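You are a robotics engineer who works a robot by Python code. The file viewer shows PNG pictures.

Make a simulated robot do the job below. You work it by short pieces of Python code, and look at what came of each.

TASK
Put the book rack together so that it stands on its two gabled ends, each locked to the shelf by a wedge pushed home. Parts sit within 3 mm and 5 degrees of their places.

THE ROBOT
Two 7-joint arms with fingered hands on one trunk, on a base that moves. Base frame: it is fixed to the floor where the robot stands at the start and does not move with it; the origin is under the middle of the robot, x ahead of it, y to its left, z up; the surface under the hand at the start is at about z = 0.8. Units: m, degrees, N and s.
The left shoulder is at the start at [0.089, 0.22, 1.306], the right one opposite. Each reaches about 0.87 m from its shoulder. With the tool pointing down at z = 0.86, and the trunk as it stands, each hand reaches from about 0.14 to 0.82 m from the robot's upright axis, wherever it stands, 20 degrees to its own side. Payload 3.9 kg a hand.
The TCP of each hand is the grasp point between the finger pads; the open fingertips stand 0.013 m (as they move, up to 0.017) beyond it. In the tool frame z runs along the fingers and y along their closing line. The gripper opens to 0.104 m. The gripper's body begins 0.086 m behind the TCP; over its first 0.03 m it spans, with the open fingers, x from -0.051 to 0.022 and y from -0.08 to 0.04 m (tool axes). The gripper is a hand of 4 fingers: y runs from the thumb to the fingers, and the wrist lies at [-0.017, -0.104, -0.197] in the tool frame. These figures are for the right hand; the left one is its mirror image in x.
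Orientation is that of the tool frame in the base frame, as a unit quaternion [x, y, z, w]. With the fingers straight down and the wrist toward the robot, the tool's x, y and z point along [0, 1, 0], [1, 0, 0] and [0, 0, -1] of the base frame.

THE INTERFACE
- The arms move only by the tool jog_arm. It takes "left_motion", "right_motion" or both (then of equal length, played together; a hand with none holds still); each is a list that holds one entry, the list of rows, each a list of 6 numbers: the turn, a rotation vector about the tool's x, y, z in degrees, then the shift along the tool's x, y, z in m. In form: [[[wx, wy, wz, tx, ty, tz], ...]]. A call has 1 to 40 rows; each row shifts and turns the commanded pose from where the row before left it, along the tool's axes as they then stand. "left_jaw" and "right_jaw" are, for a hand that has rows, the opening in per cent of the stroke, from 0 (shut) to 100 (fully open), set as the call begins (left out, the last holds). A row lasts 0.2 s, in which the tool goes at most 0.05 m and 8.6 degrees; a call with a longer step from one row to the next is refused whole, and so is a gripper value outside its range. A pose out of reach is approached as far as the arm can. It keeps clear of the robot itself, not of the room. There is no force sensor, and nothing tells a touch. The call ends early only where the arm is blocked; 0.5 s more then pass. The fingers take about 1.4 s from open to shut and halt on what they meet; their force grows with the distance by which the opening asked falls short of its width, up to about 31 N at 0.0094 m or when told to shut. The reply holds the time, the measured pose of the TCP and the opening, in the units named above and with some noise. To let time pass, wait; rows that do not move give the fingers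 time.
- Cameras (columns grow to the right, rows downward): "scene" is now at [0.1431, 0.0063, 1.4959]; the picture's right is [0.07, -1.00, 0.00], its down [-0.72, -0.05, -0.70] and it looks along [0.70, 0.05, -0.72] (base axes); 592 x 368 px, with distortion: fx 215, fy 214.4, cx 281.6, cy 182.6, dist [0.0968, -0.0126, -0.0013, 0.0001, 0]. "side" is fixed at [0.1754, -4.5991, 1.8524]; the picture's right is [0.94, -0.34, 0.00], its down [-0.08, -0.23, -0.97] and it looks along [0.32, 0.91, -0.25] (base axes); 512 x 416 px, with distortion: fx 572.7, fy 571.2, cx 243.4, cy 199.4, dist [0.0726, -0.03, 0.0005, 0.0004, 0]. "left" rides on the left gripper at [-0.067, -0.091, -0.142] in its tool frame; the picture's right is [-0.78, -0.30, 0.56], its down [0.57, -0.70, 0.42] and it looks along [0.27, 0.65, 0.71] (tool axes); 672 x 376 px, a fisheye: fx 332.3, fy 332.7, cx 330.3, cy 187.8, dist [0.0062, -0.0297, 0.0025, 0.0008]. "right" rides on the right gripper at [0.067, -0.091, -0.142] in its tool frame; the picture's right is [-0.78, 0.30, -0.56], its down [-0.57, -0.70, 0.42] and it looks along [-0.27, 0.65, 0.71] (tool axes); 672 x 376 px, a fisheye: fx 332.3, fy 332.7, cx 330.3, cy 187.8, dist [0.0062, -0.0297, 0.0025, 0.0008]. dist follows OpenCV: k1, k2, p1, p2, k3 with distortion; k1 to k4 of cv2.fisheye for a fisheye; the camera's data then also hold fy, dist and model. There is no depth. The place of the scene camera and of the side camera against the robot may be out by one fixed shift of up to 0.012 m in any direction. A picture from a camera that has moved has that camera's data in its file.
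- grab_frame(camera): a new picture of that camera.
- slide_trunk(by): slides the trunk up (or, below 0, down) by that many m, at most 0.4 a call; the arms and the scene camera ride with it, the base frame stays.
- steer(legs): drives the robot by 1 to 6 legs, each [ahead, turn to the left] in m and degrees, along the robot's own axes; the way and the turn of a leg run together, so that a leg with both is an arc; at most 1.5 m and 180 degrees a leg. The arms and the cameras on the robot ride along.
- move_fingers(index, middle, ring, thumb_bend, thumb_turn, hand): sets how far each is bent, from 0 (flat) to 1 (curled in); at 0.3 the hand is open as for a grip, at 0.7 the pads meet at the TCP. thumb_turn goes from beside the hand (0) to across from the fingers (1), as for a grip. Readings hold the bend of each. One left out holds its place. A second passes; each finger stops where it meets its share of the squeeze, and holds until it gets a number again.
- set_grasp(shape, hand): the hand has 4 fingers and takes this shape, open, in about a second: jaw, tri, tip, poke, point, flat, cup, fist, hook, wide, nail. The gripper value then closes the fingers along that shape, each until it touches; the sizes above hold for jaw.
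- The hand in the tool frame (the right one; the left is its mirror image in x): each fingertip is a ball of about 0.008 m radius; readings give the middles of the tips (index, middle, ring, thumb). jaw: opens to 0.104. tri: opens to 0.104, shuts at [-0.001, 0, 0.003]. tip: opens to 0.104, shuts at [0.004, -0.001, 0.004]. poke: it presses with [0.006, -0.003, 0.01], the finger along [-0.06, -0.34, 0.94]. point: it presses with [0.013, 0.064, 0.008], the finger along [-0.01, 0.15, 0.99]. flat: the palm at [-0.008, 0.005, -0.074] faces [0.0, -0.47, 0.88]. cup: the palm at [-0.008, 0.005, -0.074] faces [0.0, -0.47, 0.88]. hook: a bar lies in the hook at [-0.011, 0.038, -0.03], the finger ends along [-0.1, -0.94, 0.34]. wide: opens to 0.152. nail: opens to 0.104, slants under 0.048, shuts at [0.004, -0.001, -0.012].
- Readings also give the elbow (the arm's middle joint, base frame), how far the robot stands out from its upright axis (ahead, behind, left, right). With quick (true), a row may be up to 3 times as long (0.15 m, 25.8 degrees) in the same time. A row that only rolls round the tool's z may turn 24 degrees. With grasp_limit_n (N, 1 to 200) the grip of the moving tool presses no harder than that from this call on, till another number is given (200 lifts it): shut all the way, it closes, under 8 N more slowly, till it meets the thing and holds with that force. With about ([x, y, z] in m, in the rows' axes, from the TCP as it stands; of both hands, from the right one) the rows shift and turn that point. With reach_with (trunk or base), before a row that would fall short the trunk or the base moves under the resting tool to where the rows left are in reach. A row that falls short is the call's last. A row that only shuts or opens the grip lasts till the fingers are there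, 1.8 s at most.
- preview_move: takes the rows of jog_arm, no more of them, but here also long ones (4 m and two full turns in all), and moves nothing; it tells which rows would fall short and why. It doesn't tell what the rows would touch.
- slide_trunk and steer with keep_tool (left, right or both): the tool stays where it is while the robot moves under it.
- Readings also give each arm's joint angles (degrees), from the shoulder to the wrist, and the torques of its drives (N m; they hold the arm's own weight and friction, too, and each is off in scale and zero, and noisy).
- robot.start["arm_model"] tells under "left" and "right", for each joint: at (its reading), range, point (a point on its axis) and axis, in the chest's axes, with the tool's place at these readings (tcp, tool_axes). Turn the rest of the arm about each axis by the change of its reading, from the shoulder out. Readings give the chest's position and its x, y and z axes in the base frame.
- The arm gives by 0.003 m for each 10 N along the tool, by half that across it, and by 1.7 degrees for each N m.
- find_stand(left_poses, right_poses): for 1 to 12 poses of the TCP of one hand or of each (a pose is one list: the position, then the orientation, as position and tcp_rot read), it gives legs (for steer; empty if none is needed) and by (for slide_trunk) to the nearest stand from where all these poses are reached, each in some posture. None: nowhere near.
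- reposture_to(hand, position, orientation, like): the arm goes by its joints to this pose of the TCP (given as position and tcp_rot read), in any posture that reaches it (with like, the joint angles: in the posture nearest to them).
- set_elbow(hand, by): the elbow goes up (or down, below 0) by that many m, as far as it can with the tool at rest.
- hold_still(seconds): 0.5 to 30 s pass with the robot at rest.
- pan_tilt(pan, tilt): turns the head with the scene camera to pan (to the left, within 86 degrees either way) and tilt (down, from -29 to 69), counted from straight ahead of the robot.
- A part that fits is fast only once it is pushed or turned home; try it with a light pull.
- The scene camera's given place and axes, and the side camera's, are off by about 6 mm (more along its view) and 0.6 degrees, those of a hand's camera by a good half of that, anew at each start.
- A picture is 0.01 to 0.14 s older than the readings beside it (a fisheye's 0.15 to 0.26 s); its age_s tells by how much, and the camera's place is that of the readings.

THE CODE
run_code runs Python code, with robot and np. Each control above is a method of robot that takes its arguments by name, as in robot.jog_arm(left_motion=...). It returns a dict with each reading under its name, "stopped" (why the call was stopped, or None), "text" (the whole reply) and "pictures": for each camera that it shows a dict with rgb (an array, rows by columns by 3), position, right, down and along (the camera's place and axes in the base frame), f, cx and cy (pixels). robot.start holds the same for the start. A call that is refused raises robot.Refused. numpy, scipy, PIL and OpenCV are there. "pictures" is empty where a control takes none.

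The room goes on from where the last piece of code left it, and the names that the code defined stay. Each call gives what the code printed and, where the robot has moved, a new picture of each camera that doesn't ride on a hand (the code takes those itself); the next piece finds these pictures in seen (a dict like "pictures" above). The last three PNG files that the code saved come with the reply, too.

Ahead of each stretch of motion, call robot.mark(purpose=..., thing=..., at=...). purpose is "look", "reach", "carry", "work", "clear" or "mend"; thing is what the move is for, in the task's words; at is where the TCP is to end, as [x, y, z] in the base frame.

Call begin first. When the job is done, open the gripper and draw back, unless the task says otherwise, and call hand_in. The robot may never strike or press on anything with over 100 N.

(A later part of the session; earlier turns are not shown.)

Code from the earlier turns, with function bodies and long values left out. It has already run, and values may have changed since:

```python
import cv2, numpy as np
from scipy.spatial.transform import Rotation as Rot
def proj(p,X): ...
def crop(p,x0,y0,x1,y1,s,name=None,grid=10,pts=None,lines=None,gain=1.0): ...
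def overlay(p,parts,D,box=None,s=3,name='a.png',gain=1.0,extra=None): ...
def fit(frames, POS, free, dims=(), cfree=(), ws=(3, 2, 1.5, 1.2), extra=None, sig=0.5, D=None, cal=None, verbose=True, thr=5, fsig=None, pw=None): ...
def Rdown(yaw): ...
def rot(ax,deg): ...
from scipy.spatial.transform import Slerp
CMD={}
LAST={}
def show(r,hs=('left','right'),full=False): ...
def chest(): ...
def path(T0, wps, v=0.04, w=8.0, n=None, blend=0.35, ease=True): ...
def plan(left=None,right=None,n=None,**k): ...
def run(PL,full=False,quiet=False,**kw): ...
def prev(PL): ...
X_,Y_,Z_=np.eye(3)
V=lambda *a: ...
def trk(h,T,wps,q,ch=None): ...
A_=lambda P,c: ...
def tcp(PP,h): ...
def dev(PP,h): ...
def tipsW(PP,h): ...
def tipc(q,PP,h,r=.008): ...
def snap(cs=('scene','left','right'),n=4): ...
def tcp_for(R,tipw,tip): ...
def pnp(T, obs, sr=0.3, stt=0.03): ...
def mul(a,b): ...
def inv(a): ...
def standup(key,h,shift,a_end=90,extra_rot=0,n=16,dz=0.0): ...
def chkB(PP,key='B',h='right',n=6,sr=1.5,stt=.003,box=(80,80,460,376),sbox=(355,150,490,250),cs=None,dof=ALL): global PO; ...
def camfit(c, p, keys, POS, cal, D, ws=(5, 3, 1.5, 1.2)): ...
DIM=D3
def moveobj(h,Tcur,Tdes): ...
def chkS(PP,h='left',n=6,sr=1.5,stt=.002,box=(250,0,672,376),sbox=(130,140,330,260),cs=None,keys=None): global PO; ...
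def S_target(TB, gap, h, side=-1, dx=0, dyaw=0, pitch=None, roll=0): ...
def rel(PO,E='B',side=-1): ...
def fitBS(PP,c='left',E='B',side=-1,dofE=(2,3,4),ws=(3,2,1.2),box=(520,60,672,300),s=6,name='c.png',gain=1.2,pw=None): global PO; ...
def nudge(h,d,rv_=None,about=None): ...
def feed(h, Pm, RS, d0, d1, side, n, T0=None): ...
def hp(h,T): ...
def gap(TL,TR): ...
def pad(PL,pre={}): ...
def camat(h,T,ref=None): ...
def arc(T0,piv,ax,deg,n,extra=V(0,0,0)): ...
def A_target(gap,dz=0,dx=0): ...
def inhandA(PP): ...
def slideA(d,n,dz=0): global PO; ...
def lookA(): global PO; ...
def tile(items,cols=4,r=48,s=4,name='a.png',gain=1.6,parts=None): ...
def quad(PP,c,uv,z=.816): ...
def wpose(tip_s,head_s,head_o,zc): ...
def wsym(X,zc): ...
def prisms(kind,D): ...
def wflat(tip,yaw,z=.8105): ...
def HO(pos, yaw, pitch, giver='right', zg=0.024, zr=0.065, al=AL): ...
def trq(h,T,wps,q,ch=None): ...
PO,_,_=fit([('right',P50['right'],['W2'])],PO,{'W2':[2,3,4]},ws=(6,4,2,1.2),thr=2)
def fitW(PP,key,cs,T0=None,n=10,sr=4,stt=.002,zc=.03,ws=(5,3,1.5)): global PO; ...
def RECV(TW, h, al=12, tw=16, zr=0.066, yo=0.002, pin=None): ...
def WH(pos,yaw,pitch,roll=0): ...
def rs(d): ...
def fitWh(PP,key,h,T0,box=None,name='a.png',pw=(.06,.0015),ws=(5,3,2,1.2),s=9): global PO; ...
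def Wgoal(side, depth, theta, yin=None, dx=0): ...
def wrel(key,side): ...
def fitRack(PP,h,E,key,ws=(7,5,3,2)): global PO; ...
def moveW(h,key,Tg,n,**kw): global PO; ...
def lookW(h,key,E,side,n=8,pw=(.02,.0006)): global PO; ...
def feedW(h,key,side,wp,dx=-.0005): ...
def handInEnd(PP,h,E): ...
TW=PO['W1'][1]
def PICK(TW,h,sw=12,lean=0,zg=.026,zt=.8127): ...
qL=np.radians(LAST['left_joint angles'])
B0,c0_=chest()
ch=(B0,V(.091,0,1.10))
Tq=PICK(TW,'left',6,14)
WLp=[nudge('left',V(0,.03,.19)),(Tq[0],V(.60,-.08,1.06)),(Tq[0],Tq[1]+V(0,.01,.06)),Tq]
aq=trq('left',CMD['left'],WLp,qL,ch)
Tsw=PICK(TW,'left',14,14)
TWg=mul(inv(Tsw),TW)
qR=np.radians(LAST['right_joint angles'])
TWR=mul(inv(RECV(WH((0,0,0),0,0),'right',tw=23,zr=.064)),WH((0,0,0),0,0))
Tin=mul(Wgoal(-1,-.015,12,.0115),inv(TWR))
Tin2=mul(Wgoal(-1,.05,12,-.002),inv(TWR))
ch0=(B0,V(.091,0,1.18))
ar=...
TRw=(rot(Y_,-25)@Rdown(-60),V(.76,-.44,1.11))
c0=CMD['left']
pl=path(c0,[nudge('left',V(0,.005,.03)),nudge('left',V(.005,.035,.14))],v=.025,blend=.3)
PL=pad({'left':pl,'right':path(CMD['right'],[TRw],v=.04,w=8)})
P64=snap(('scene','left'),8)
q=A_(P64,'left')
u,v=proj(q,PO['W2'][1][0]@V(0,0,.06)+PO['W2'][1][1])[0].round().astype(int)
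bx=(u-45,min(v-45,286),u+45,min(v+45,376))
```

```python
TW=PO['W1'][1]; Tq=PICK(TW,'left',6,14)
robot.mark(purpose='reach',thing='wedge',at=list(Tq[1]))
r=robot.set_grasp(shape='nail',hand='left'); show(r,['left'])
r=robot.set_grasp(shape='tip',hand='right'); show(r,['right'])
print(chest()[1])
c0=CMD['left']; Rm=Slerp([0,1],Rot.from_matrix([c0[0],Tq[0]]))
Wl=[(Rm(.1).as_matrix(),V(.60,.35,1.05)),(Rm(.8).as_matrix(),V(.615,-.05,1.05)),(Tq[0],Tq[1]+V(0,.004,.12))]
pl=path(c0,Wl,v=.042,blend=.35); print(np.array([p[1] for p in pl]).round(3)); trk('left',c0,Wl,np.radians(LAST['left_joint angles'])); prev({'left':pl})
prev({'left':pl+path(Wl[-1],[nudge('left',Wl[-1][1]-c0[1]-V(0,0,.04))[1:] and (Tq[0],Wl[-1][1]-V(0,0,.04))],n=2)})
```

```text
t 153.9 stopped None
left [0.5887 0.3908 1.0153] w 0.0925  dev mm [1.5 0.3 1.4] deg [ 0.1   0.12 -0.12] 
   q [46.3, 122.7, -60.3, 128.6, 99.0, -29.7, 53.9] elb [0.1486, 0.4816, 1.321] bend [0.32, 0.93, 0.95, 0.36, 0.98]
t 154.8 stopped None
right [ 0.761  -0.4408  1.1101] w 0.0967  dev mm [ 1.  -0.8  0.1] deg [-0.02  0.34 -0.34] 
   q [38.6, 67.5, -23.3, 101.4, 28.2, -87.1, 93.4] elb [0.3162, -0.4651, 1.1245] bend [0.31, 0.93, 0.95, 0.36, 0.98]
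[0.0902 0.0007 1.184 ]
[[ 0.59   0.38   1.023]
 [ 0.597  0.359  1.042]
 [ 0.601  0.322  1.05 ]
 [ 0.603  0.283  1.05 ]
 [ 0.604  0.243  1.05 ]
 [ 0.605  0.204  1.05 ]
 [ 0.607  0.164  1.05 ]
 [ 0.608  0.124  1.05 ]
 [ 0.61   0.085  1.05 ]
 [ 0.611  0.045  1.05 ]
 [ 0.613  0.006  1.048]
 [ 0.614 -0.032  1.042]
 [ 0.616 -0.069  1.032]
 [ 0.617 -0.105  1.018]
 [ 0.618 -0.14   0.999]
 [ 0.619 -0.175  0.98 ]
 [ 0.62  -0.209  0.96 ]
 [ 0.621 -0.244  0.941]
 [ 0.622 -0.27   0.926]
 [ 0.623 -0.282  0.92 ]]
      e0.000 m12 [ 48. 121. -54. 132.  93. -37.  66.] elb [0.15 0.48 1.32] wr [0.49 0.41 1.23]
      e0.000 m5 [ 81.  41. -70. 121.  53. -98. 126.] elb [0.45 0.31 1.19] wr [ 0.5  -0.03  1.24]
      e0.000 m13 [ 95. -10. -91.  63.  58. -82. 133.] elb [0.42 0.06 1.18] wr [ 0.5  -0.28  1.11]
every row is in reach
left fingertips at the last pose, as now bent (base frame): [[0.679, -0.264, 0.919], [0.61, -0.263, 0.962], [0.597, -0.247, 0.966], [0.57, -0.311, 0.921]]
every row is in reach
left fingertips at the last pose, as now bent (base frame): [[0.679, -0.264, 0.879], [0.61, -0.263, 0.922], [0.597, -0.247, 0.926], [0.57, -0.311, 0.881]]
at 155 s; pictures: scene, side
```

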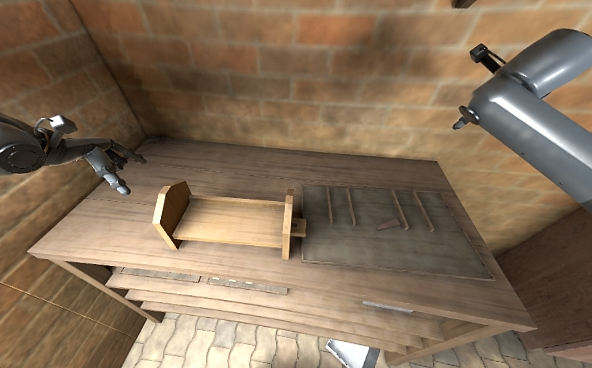

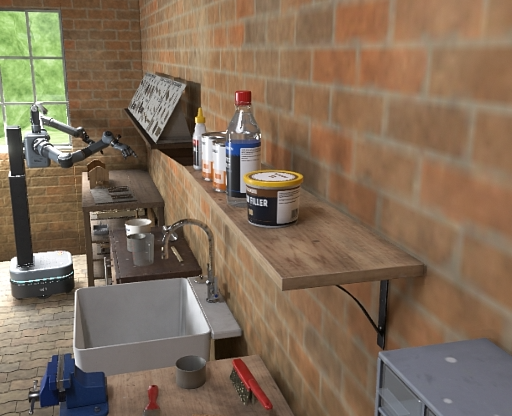

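```python
r=run({'left':pl},full=True,left_jaw=26); print(chest()[1])
if not r['stopped']:
    z0=chest()[1][2]
    r=robot.slide_trunk(by=-.08)
    for h in CMD: CMD[h]=(CMD[h][0],CMD[h][1]+V(0,0,-.08))
    show(r,full=True); print(chest()[1],chest()[1][2]-z0)
    P65=snap(('scene','left'),6); dev(P65,'left')
    PO,_,_=fit([('left',P65['left'],['W1'])],PO,{'W1':[2,3,4]},ws=(8,5,3,2,1.2),thr=2)
    R,t=PO['W1'][1]; print('tips in wedge frame',(tipsW(P65,'left')-t)@R, tipsW(P65,'left'))
    q=A_(P65,'left'); overlay(q,{'W1':PO['W1']},DIM,box=(240,150,500,340),s=5,name='a.png',gain=1.5,extra=tipc(q,P65,'left'))
    crop(P65['scene'],200,60,520,290,4,'b.png',gain=1.3)
```

```text
t 161.7 stopped None
left [ 0.6223 -0.2815  0.9202] w 0.0273  dev mm [-0.4  0.3  0.6] deg [-0.04  0.29 -0.51] 
   q [92.0, -9.8, -89.3, 62.9, 54.7, -83.2, 131.6] elb [0.4262, 0.0626, 1.1715] bend [0.71, 0.93, 0.95, 0.5, 1.0]
   tips [[-0.0087, 0.02, -0.0124], [0.0105, -0.0035, -0.0461], [0.0299, -0.0065, -0.0542], [-0.0003, -0.0219, -0.014]] 
   tau [13.53, 4.72, 5.92, 0.3, -1.53, -0.22, -0.19]
[0.0904 0.0001 1.1887]
t 163.4 stopped None
left [ 0.6215 -0.2827  0.8406] w 0.0273  dev mm [-1.2 -0.9  1. ] deg [-0.1   0.2  -0.51] 
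   q [92.7, -9.7, -89.4, 63.0, 55.4, -83.1, 131.7] elb [0.422, 0.0627, 1.0938] bend [0.71, 0.93, 0.95, 0.5, 1.0]
   tips [[-0.0087, 0.02, -0.0124], [0.0105, -0.0035, -0.0461], [0.0299, -0.0065, -0.0542], [-0.0003, -0.0219, -0.014]] 
   tau [13.37, 4.49, 5.65, 0.01, -1.51, -0.2, -0.18]
right [ 0.76   -0.4419  1.0302] w 0.0962  dev mm [ 0.  -1.9  0.2] deg [ 0.09  0.37 -0.31] 
   q [38.4, 67.8, -23.6, 101.5, 28.3, -86.8, 93.7] elb [0.3133, -0.4663, 1.0469] bend [0.31, 0.93, 0.95, 0.36, 0.98]
   tips [[0.0116, 0.0577, 0.0033], [-0.0113, -0.0042, -0.0452], [-0.0294, -0.0073, -0.0537], [-0.0003, -0.0603, 0.0014]] 
   tau [14.49, 9.45, 8.9, 2.18, -1.48, 0.44, 0.03]
[ 0.0905 -0.0009  1.1069] -0.0818000000000001
left tcp [ 0.6232 -0.2825  0.8413] dev [ 0.5 -0.7  1.7] [-0.09  0.35 -0.45]
res [(0, 'W1', 87, 0.16)]
W1 [ 0.6133 -0.2615  0.8105] rot [113.79 -90.     0.  ] sd [0.52 0.36 0.23]
tips in wedge frame [[ 0.0443 -0.0214  0.0268]
 [ 0.0732  0.0035  0.0023]
 [ 0.0765  0.0083 -0.0182]
 [ 0.0452  0.0211  0.0221]] [[ 0.6437 -0.2774  0.8548]
 [ 0.611  -0.265   0.8837]
 [ 0.5984 -0.2482  0.887 ]
 [ 0.6029 -0.2902  0.8557]]
at 164 s; pictures: scene, side, a.png, b.png
```

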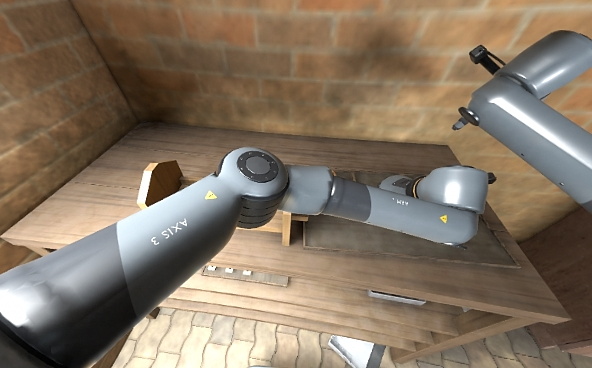

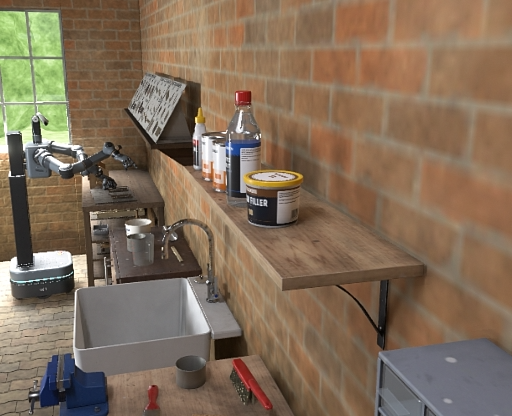

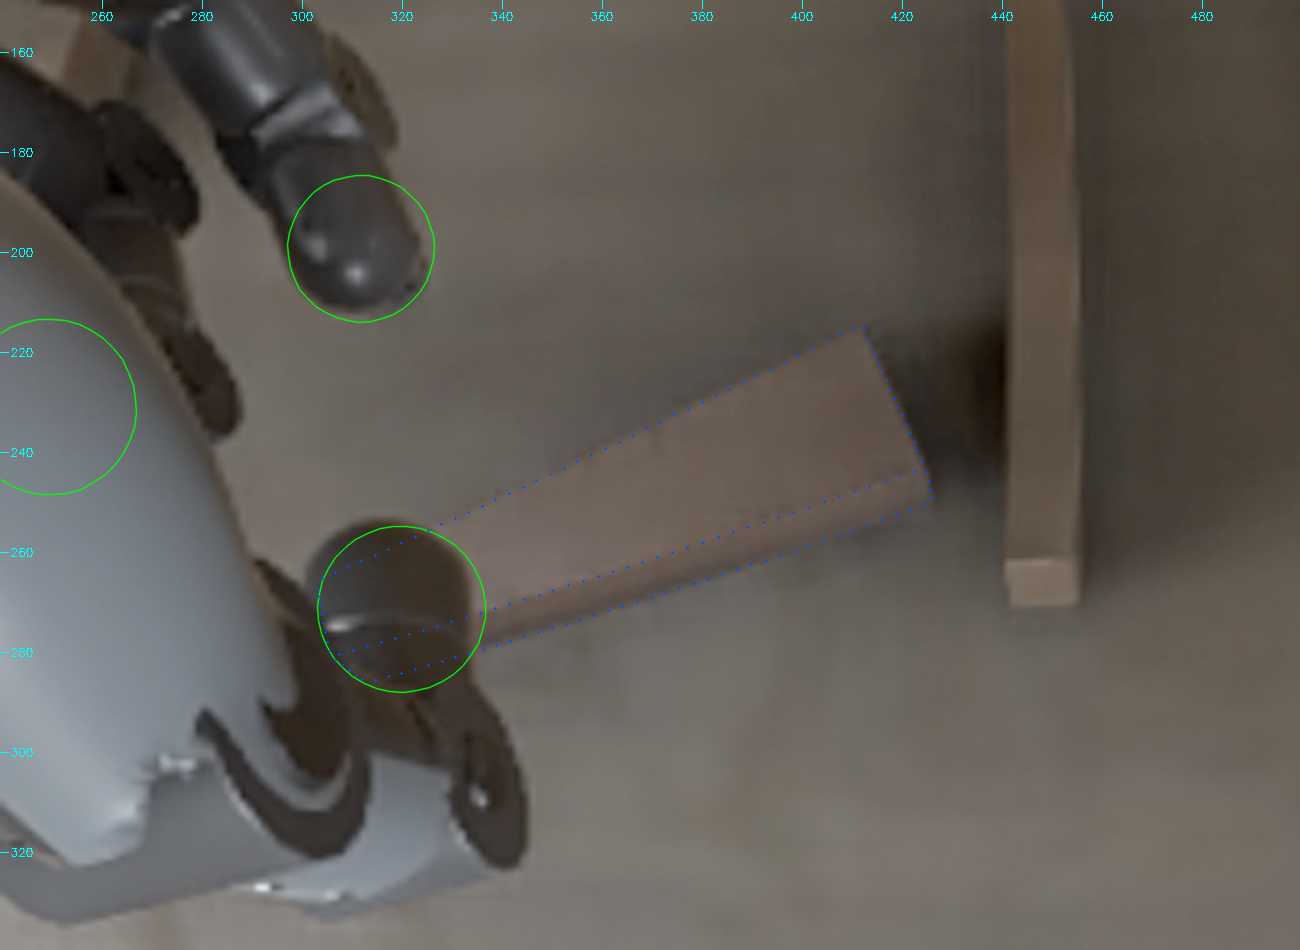

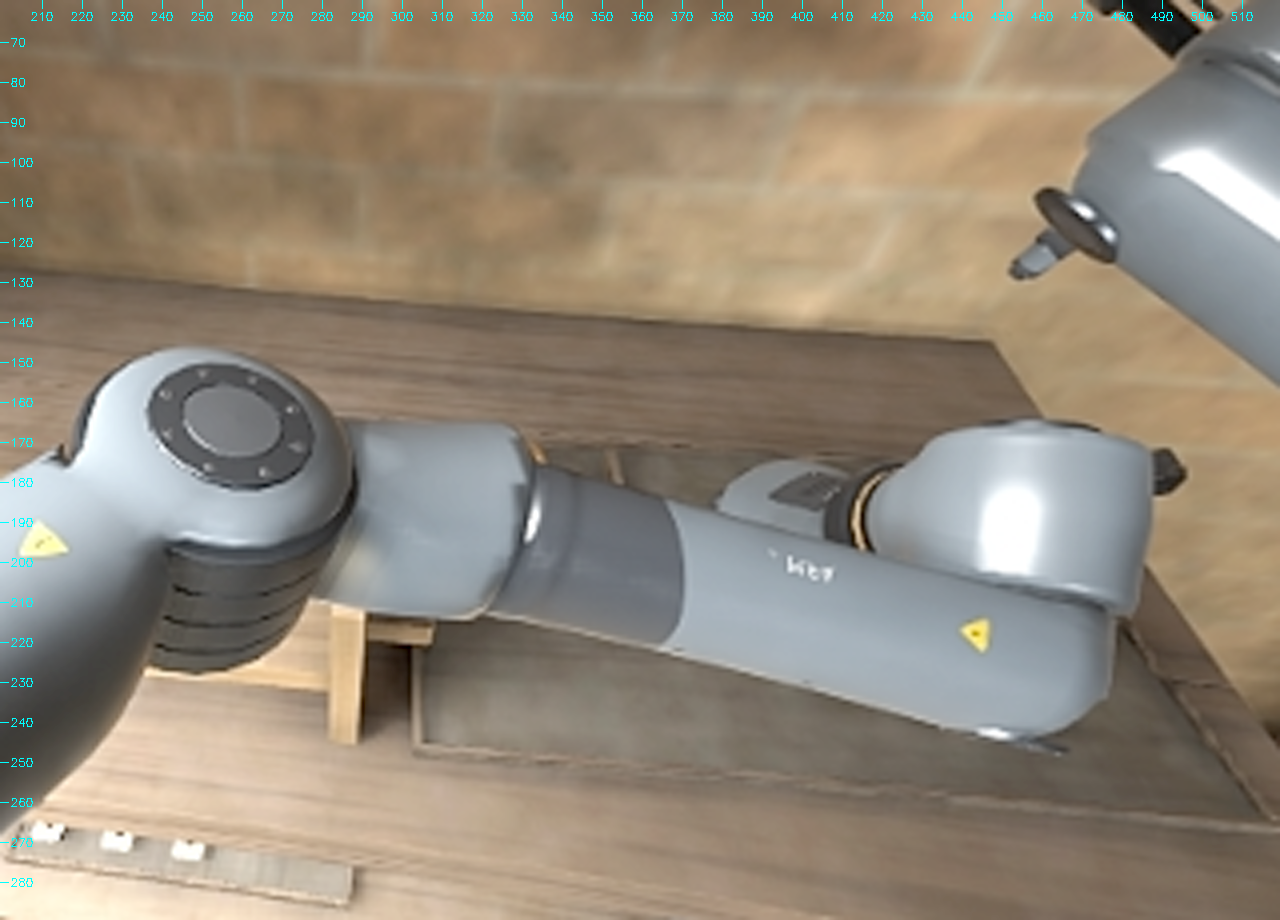

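```python
d=PO['W1'][1][0][:,2]*.001+V(0,0,-.0412)
PL=plan(left=[nudge('left',d)],n=5); r=prev(PL)
if 'every row is in reach' in r:
    r=run(PL,full=True)
    P66=snap(('left',),6); dev(P66,'left')
    PO,_,_=fit([('left',P66['left'],['W1'])],PO,{'W1':[2,3,4]},ws=(5,3,2,1.2),thr=2)
    R,t=PO['W1'][1]; tw_=(tipsW(P66,'left')-t)@R; print('tips in wedge frame',tw_[[0,3]])
    q=A_(P66,'left'); overlay(q,{'W1':PO['W1']},DIM,box=(240,130,480,330),s=5,name='a.png',gain=1.6,extra=tipc(q,P66,'left'))
```

```text
left hand would fall short: row 5 (row 5: the arm would meet the robot's body; short by 0.005 m and 0.0 degrees; the last pose is in reach with the trunk moved by -0.05 m; with reach_with the robot looks for a place from which the rows are in reach)
left fingertips at the last pose, as now bent (base frame): [[0.643, -0.277, 0.812], [0.61, -0.264, 0.841], [0.596, -0.248, 0.844], [0.602, -0.29, 0.813]]
at 166 s; pictures: scene, side
```

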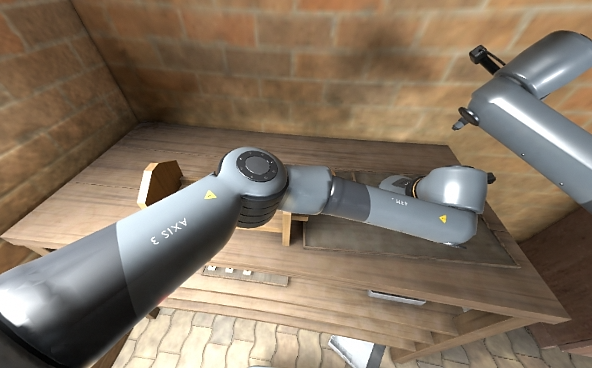

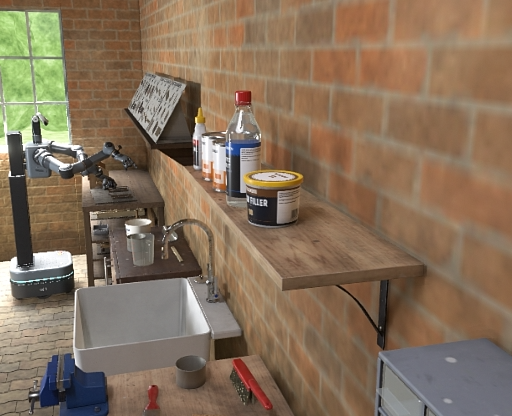

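```python
r=robot.slide_trunk(by=-.025)
for h in CMD: CMD[h]=(CMD[h][0],CMD[h][1]+V(0,0,-.025))
show(r,['left']); print(chest()[1])
P66=snap(('left',),6); dev(P66,'left')
PO,_,_=fit([('left',P66['left'],['W1'])],PO,{'W1':[2,3,4]},ws=(5,3,2,1.2),thr=2)
R,t=PO['W1'][1]; tw_=(tipsW(P66,'left')-t)@R; print('tips in wedge frame',tw_[[0,3]])
q=A_(P66,'left'); overlay(q,{'W1':PO['W1']},DIM,box=(240,130,480,330),s=5,name='a.png',gain=1.6,extra=tipc(q,P66,'left'))
d=PO['W1'][1][0][:,2]*.001+V(0,0,-.0162)
PL=plan(left=[nudge('left',d)],n=3); r=prev(PL)
```

```text
t 168.8 stopped None
left [ 0.6214 -0.2823  0.8154] w 0.0273  dev mm [-1.3 -0.5  0.8] deg [-0.1   0.2  -0.51] 
   q [92.8, -9.6, -89.5, 63.1, 55.6, -83.1, 131.7] elb [0.4231, 0.0613, 1.0654] bend [0.71, 0.93, 0.95, 0.5, 1.0]
[0.0914 0.0001 1.0816]
left tcp [ 0.6216 -0.2805  0.815 ] dev [-1.   1.3  0.3] [-0.02  0.39 -0.49]
res [(0, 'W1', 79, 0.15)]
W1 [ 0.6118 -0.2596  0.8105] rot [113.35 -90.     0.  ] sd [0.53 0.5  0.24]
tips in wedge frame [[ 0.0179 -0.0216  0.0266]
 [ 0.0188  0.0209  0.0221]]
every row is in reach
left fingertips at the last pose, as now bent (base frame): [[0.643, -0.277, 0.812], [0.61, -0.264, 0.841], [0.597, -0.248, 0.844], [0.602, -0.29, 0.813]]
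at 170 s; pictures: scene, side, a.png
```

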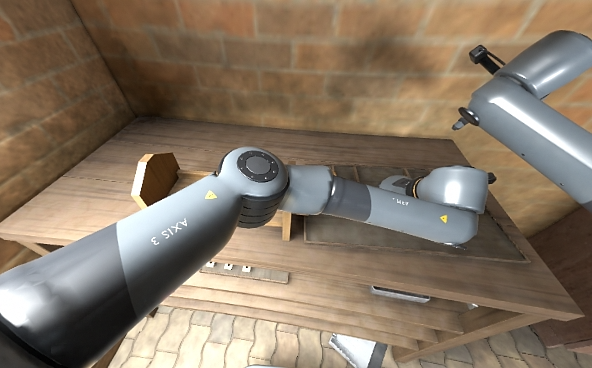

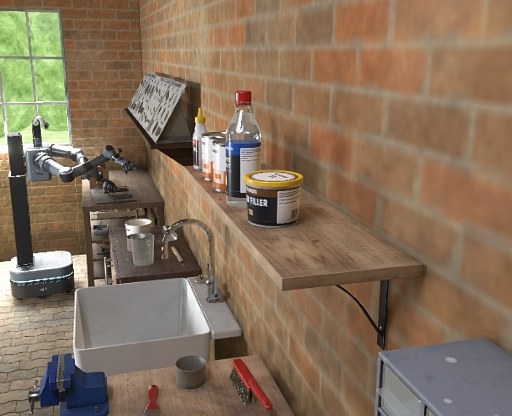

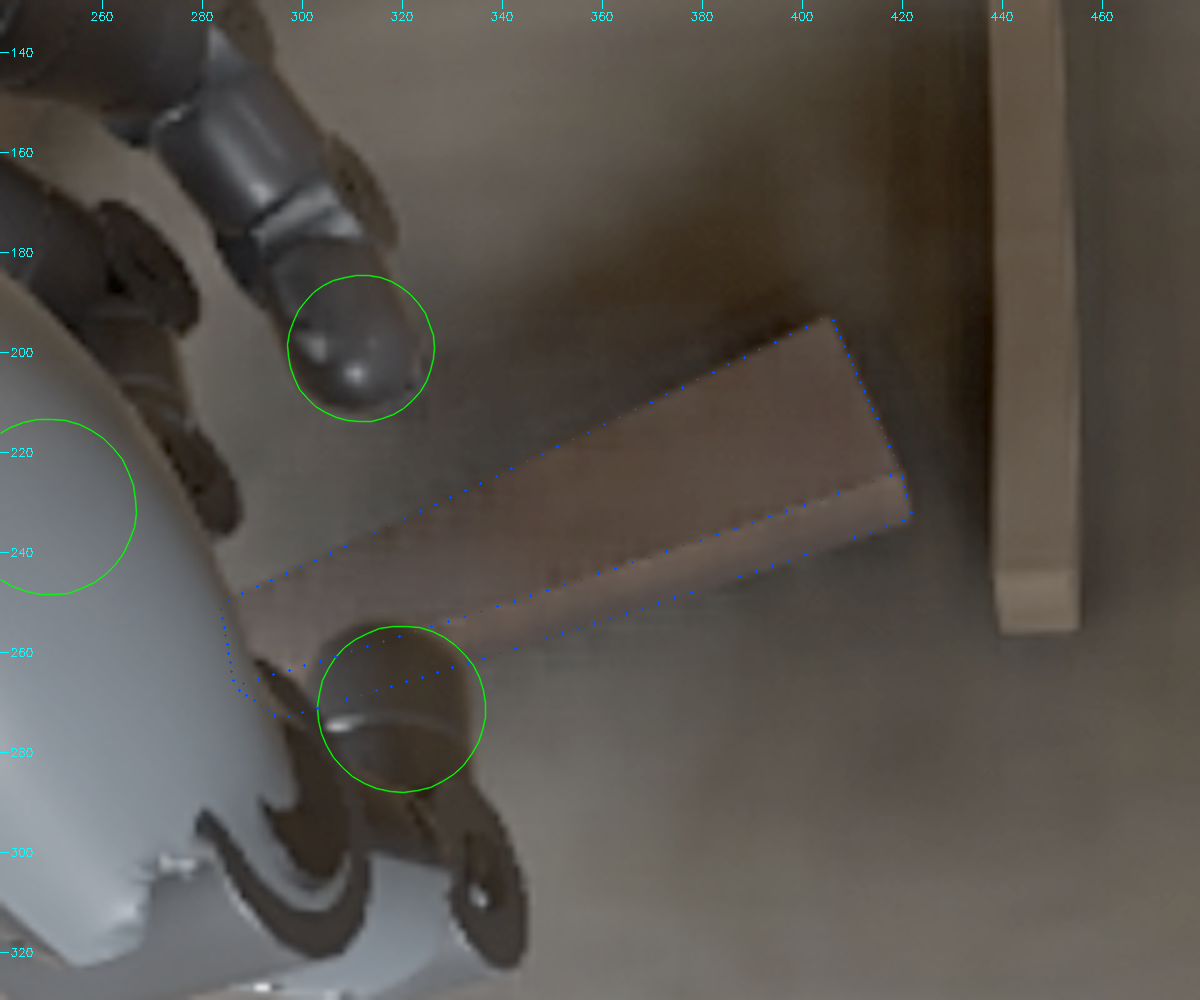

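```python
r=run(PL,full=True)
r=robot.jog_arm(left_motion=[[[0]*6]],left_jaw=0,grasp_limit_n=5); show(r,['left'],True)
robot.mark(purpose='carry',thing='wedge',at=[.68,-.05,1.08])
c0=CMD['left']; r=run({'left':[(c0[0],c0[1]+V(0,0,z)) for z in(0,.006,.014,.022,.03)]},full=True)
P67=snap(('scene','left'),6); dev(P67,'left')
R,t=PO['W1'][1]; t=t+V(0,0,.031); c=R@V(0,0,.025)+t; G=rot(Z_,-8)
TW=fitW(P67,'W1',('left',),(G@R,c+G@(t-c)))
TW_G=mul(inv(tcp(P67,'left')),TW); print('in tool: axes',TW_G[0].round(3),TW_G[1])
print('tips in wedge frame',((tipsW(P67,'left')-TW[1])@TW[0])[[0,3]])
q=A_(P67,'left'); overlay(q,{'W1':PO['W1']},DIM,box=(260,150,460,310),s=7,name='a.png',gain=1.6,extra=tipc(q,P67,'left'))
```

```text
t 172.8 stopped None
left [ 0.6222 -0.2837  0.8001] w 0.0275  dev mm [-0.9 -1.   1.7] deg [-0.11  0.2  -0.41] 
   q [93.3, -10.9, -93.3, 61.3, 57.5, -80.0, 133.3] elb [0.4223, 0.0586, 1.071] bend [0.71, 0.93, 0.95, 0.5, 1.0]
   tips [[-0.0087, 0.02, -0.0124], [0.0105, -0.0035, -0.0461], [0.0299, -0.0065, -0.0542], [-0.0003, -0.0219, -0.014]] 
   tau [12.48, 3.99, 4.67, 0.12, -0.82, -0.24, -0.29]
t 173.5 stopped None
left [ 0.622  -0.2826  0.8011] w 0.0166  dev mm [-1.1  0.1  2.7] deg [-0.26  0.16 -0.41] 
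   q [93.3, -10.9, -93.3, 61.4, 57.6, -80.0, 133.2] elb [0.4221, 0.0566, 1.0677] bend [0.74, 0.93, 0.95, 0.5, 1.0]
   tips [[-0.0073, 0.0136, -0.012], [0.0105, -0.0035, -0.0461], [0.0299, -0.0065, -0.0542], [-0.0011, -0.0166, -0.0136]] 
   tau [11.67, 4.46, 4.3, -0.88, -0.95, -0.34, -0.28]
t 175.2 stopped None
left [ 0.622  -0.2827  0.8294] w 0.009  dev mm [-1.1 -0.   1. ] deg [-0.11  0.2  -0.41] 
   q [97.6, -8.9, -92.5, 64.2, 61.3, -80.9, 133.3] elb [0.427, 0.0591, 1.0934] bend [0.74, 0.98, 0.99, 0.5, 1.0]
   tips [[-0.0082, 0.0104, -0.0107], [0.0111, -0.003, -0.0539], [0.0306, -0.0061, -0.06], [0.0006, -0.0157, -0.0134]] 
   tau [14.08, 5.31, 5.62, -1.59, -1.41, -0.33, -0.28]
left tcp [ 0.6234 -0.2829  0.8279] dev [ 0.3 -0.2 -0.5] [-0.18  0.27 -0.34]
score 67.4
res [(0, 'W1', 116, 0.15)]
W1 [ 0.6154 -0.2605  0.838 ] rot [ 63.27 -89.19  43.68] sd [1.49 1.03 0.84 0.9  0.3  1.64]
in tool: axes [[-0.238  0.208 -0.949]
 [-0.017 -0.977 -0.21 ]
 [-0.971 -0.034  0.236]] [ 0.0203  0.0037 -0.0156]
tips in wedge frame [[ 0.0019 -0.0127  0.0268]
 [ 0.0029  0.0147  0.0233]]
at 176 s; pictures: scene, side, a.png
```

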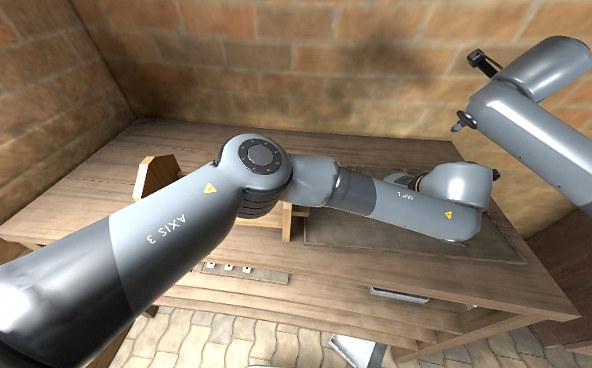

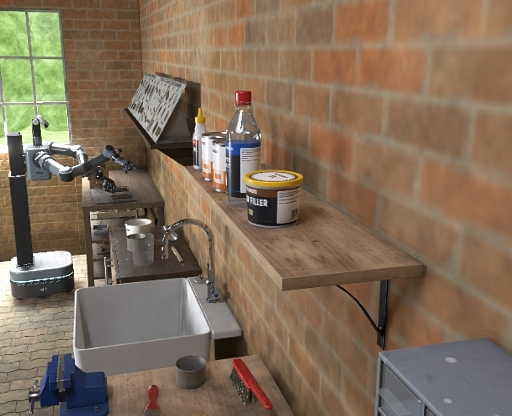

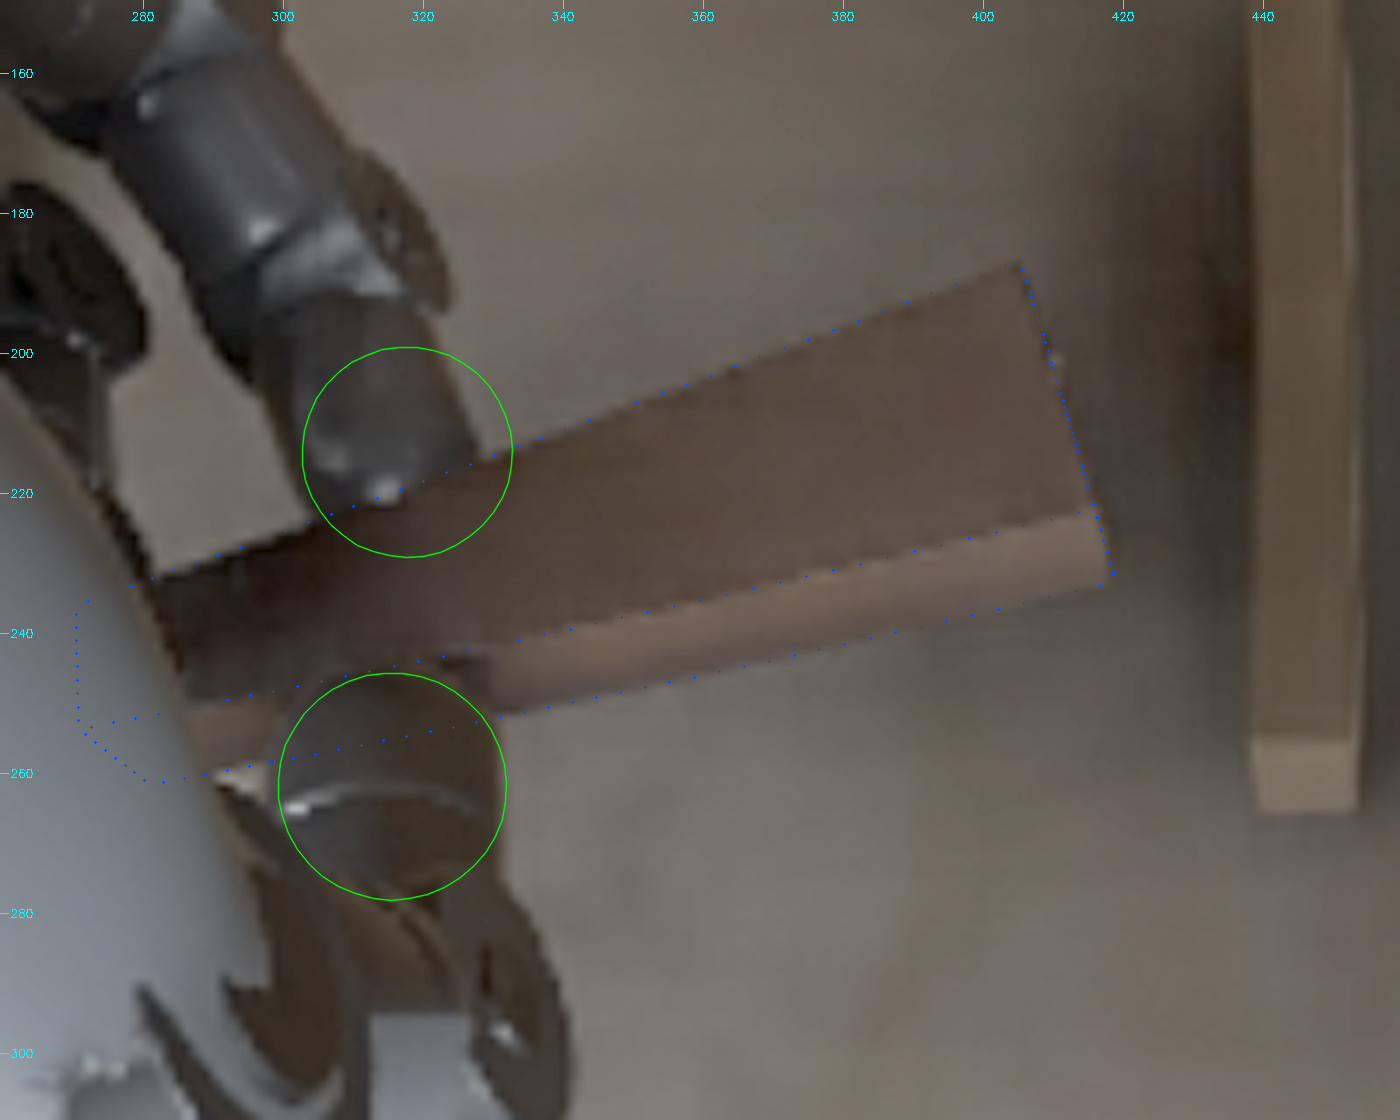

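```python
qL=np.radians(LAST['left_joint angles']); qR=np.radians(LAST['right_joint angles']); B0,cz=chest(); print(cz)
def dB(P):   # least distance of forearm axis to the top outline of the ends
    pts=np.array([P[3]+(P[5]-P[3])*u for u in np.linspace(0,1,15)]); o=[]
    for E in'AB':
        R,t=PO[E][1]; o+=[R@V(x,0,np.interp(abs(x),[.014,.075],[.1755,.1354]))+t for x in np.linspace(-.075,.075,9)]
    return np.linalg.norm(pts[:,None]-np.array(o)[None],axis=2).min()
for dz in(.12,.17):
  ch=(B0,cz+V(0,0,dz)); TLs=nudge('left',V(0,0,dz)); TRs=nudge('right',V(0,0,dz))
  for pos,yaw,pitch in[((.68,-.12,1.13),-50,10),((.68,-.06,1.13),-45,5),((.68,-.06,1.13),-45,15),((.68,.0,1.13),-35,10),((.66,-.10,1.12),-55,0)]:
        TWh=WH(pos,yaw,pitch,5); TG=mul(TWh,inv(TW_G)); TR=RECV(TWh,'right',tw=23,zr=.064)
        a=trq('left',TLs,[TG],qL,ch); b=trq('right',TRs,[(TR[0],TR[1]+TWh[0][:,2]*.08),TR],qR,ch)
        c=trq('right',TR,[(TR[0],TR[1]+TWh[0][:,2]*.045),(Tin[0],Tin[1]+V(.01,-.03,.1)),Tin,Tin2],b[0],ch)
        print(dz,pos,yaw,pitch,'L e%.3f m%.0f/%.0f'%a[1:4],a[4][3].round(2),a[4][5].round(2),'dB %.2f'%dB(a[4]),'R e%.3f m%.0f/%.0f'%b[1:4],np.degrees(b[0]).round(0),'ins e%.3f m%.0f/%.0f'%c[1:4],np.degrees(c[0]).round(0))
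```

```text
[ 0.0906 -0.0005  1.0871]
0.12 (0.68, -0.12, 1.13) -50 10 L e0.000 m11/11 [0.27 0.2  0.94] [ 0.48 -0.04  1.07] dB 0.12 R e0.000 m20/9 [104.  63. -86. 111.  90. -95. 146.] ins e0.000 m16/2 [ 61.  55. -91. 128.  23. -71. 136.]
0.12 (0.68, -0.06, 1.13) -45 5 L e0.000 m10/10 [0.21 0.18 0.92] [ 0.48 -0.    1.05] dB 0.11 R e0.000 m21/9 [109.  54. -89. 109.  88. -94. 148.] ins e0.000 m16/2 [  70.   55. -100.  128.   25.  -67.  142.]
0.12 (0.68, -0.06, 1.13) -45 15 L e0.000 m12/12 [0.29 0.27 0.95] [0.47 0.01 1.09] dB 0.14 R e0.000 m22/10 [105.  55. -83. 105.  95. -93. 143.] ins e0.000 m16/2 [ 64.  55. -94. 128.  24. -70. 137.]
0.12 (0.68, 0.0, 1.13) -35 10 L e0.000 m10/10 [0.24 0.24 0.93] [0.46 0.03 1.07] dB 0.13 R e0.000 m22/10 [106.  47. -83. 103.  89. -93. 139.] ins e0.000 m16/2 [ 64.  55. -95. 128.  24. -70. 138.]
0.12 (0.66, -0.1, 1.12) -55 0 L e0.000 m4/4 [0.17 0.12 0.94] [ 0.47 -0.01  1.03] dB 0.09 R e0.000 m12/9 [116.  57. -98. 117.  90. -95. 160.] ins e0.000 m16/2 [  85.   54. -114.  128.   26.  -61.  152.]
0.17 (0.68, -0.12, 1.13) -50 10 L e0.000 m9/9 [0.21 0.16 0.98] [ 0.48 -0.04  1.07] dB 0.13 R e0.000 m20/10 [ 94.  62. -81. 113.  82. -95. 148.] ins e0.000 m22/5 [ 59.  51. -97. 122.  17. -67. 139.]
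0.17 (0.68, -0.06, 1.13) -45 5 L e0.004 m0/0 [0.17 0.13 0.98] [ 0.48 -0.    1.06] dB 0.11 R e0.000 m21/9 [100.  53. -87. 111.  81. -94. 151.] ins e0.000 m22/5 [  64.   51. -102.  122.   18.  -65.  143.]
0.17 (0.68, -0.06, 1.13) -45 15 L e0.000 m11/11 [0.24 0.24 0.98] [0.47 0.01 1.09] dB 0.14 R e0.000 m22/10 [ 96.  54. -80. 107.  87. -93. 146.] ins e0.000 m22/5 [ 61.  51. -98. 122.  17. -66. 140.]
0.17 (0.68, 0.0, 1.13) -35 10 L e0.000 m8/8 [0.17 0.17 0.97] [0.46 0.03 1.07] dB 0.13 R e0.000 m23/10 [ 98.  45. -81. 105.  81. -92. 142.] ins e0.000 m22/5 [ 62.  51. -99. 122.  18. -66. 141.]
0.17 (0.66, -0.1, 1.12) -55 0 L e0.019 m0/0 [0.16 0.11 0.99] [ 0.47 -0.    1.05] dB 0.11 R e0.000 m8/8 [105.  56. -94. 118.  82. -96. 164.] ins e0.000 m22/4 [  67.   51. -105.  122.   18.  -64.  145.]
at 176 s; pictures: none, as the robot has not moved
```

```python
r=robot.slide_trunk(by=.15)
for h in CMD: CMD[h]=(CMD[h][0],CMD[h][1]+V(0,0,.15))
show(r); print(chest()[1])
TWh=WH((.69,-.08,1.14),-45,20,5); TG=mul(TWh,inv(TW_G)); TR=RECV(TWh,'right',tw=23,zr=.064); up=TWh[0][:,2]
pl=path(CMD['left'],[TG],v=.035,w=7.5)
pr_=path(CMD['right'],[(TR[0],TR[1]+up*.09),(TR[0],TR[1]+up*.04)],v=.035,w=7)
PL=pad({'left':pl,'right':pr_},{'right':max(0,len(pl)-len(pr_)+2)})
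print(len(pl),len(pr_),np.array([gap(a,b) for a,b in zip(PL['left'],PL['right'])]).round(3))
print(np.array([p[0]@V(.017,-.104,-.197)+p[1] for p in pl]).round(2))
r=prev(PL)
dn=(TR[0],TR[1]); prev({'left':PL['left']+[PL['left'][-1]]*2,'right':PL['right']+path(PL['right'][-1],[dn],n=2)})
```

```text
t 180.0 stopped None
left [ 0.6226 -0.2821  0.9778] w 0.009  dev mm [-0.5  0.6 -0.6] deg [-0.14  0.37 -0.37] 
   q [98.8, -8.6, -93.2, 64.6, 62.8, -80.4, 133.7] elb [0.4265, 0.06, 1.2457] bend [0.74, 0.98, 0.99, 0.5, 1.0]
right [ 0.763  -0.4418  1.1551] w 0.0963  dev mm [ 3.  -1.8  0.1] deg [ 0.21  0.42 -0.32] 
   q [38.5, 68.1, -24.3, 101.4, 28.5, -86.4, 94.2] elb [0.3129, -0.4677, 1.1741] bend [0.31, 0.93, 0.95, 0.36, 0.98]
[ 0.091  -0.0005  1.2333]
12 14 [0.076 0.094 0.101 0.107 0.113 0.118 0.123 0.128 0.123 0.116 0.105 0.082 0.059 0.049]
[[ 0.5  -0.26  1.17]
 [ 0.5  -0.24  1.17]
 [ 0.49 -0.2   1.17]
 [ 0.49 -0.17  1.17]
 [ 0.48 -0.14  1.16]
 [ 0.48 -0.12  1.16]
 [ 0.47 -0.09  1.15]
 [ 0.47 -0.07  1.14]
 [ 0.47 -0.05  1.13]
 [ 0.47 -0.03  1.12]
 [ 0.47 -0.02  1.12]
 [ 0.48 -0.01  1.11]]
every row is in reach
left fingertips at the last pose, as now bent (base frame): [[0.69, -0.058, 1.106], [0.648, -0.039, 1.093], [0.638, -0.036, 1.076], [0.67, -0.076, 1.101]]
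right fingertips at the last pose, as now bent (base frame): [[0.724, -0.142, 1.152], [0.684, -0.118, 1.219], [0.665, -0.125, 1.226], [0.675, -0.047, 1.202]]
every row is in reach
left fingertips at the last pose, as now bent (base frame): [[0.69, -0.058, 1.106], [0.648, -0.039, 1.093], [0.638, -0.036, 1.076], [0.67, -0.076, 1.101]]
right fingertips at the last pose, as now bent (base frame): [[0.717, -0.13, 1.114], [0.677, -0.106, 1.182], [0.658, -0.113, 1.188], [0.668, -0.035, 1.165]]
at 180 s; pictures: scene, side
```

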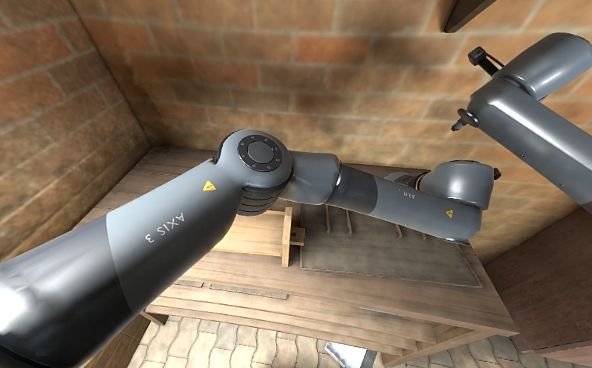

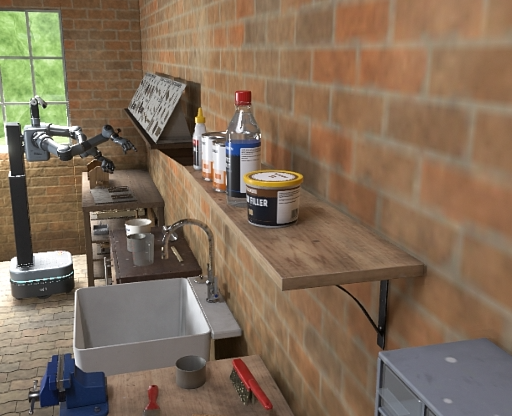

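```python
P68=snap(('scene','side','left','right'),4)
crop(P68['side'],0,60,220,230,6,'a.png',gain=1.3)
crop(P68['scene'],380,0,592,160,6,'b.png',gain=1.5)
crop(P68['right'],0,0,672,376,2,'c.png',gain=1.3,grid=40)
print(np.array([p[0]@V(-.017,-.104,-.197)+p[1] for p in PL['right']]).round(2))
```

```text
[[ 0.62 -0.35  1.31]
 [ 0.62 -0.33  1.32]
 [ 0.62 -0.31  1.34]
 [ 0.62 -0.28  1.35]
 [ 0.63 -0.26  1.37]
 [ 0.63 -0.24  1.38]
 [ 0.64 -0.21  1.4 ]
 [ 0.64 -0.19  1.41]
 [ 0.65 -0.17  1.42]
 [ 0.65 -0.15  1.43]
 [ 0.65 -0.13  1.44]
 [ 0.65 -0.11  1.43]
 [ 0.65 -0.1   1.41]
 [ 0.65 -0.1   1.4 ]]
at 182 s; pictures: a.png, b.png, c.png
```

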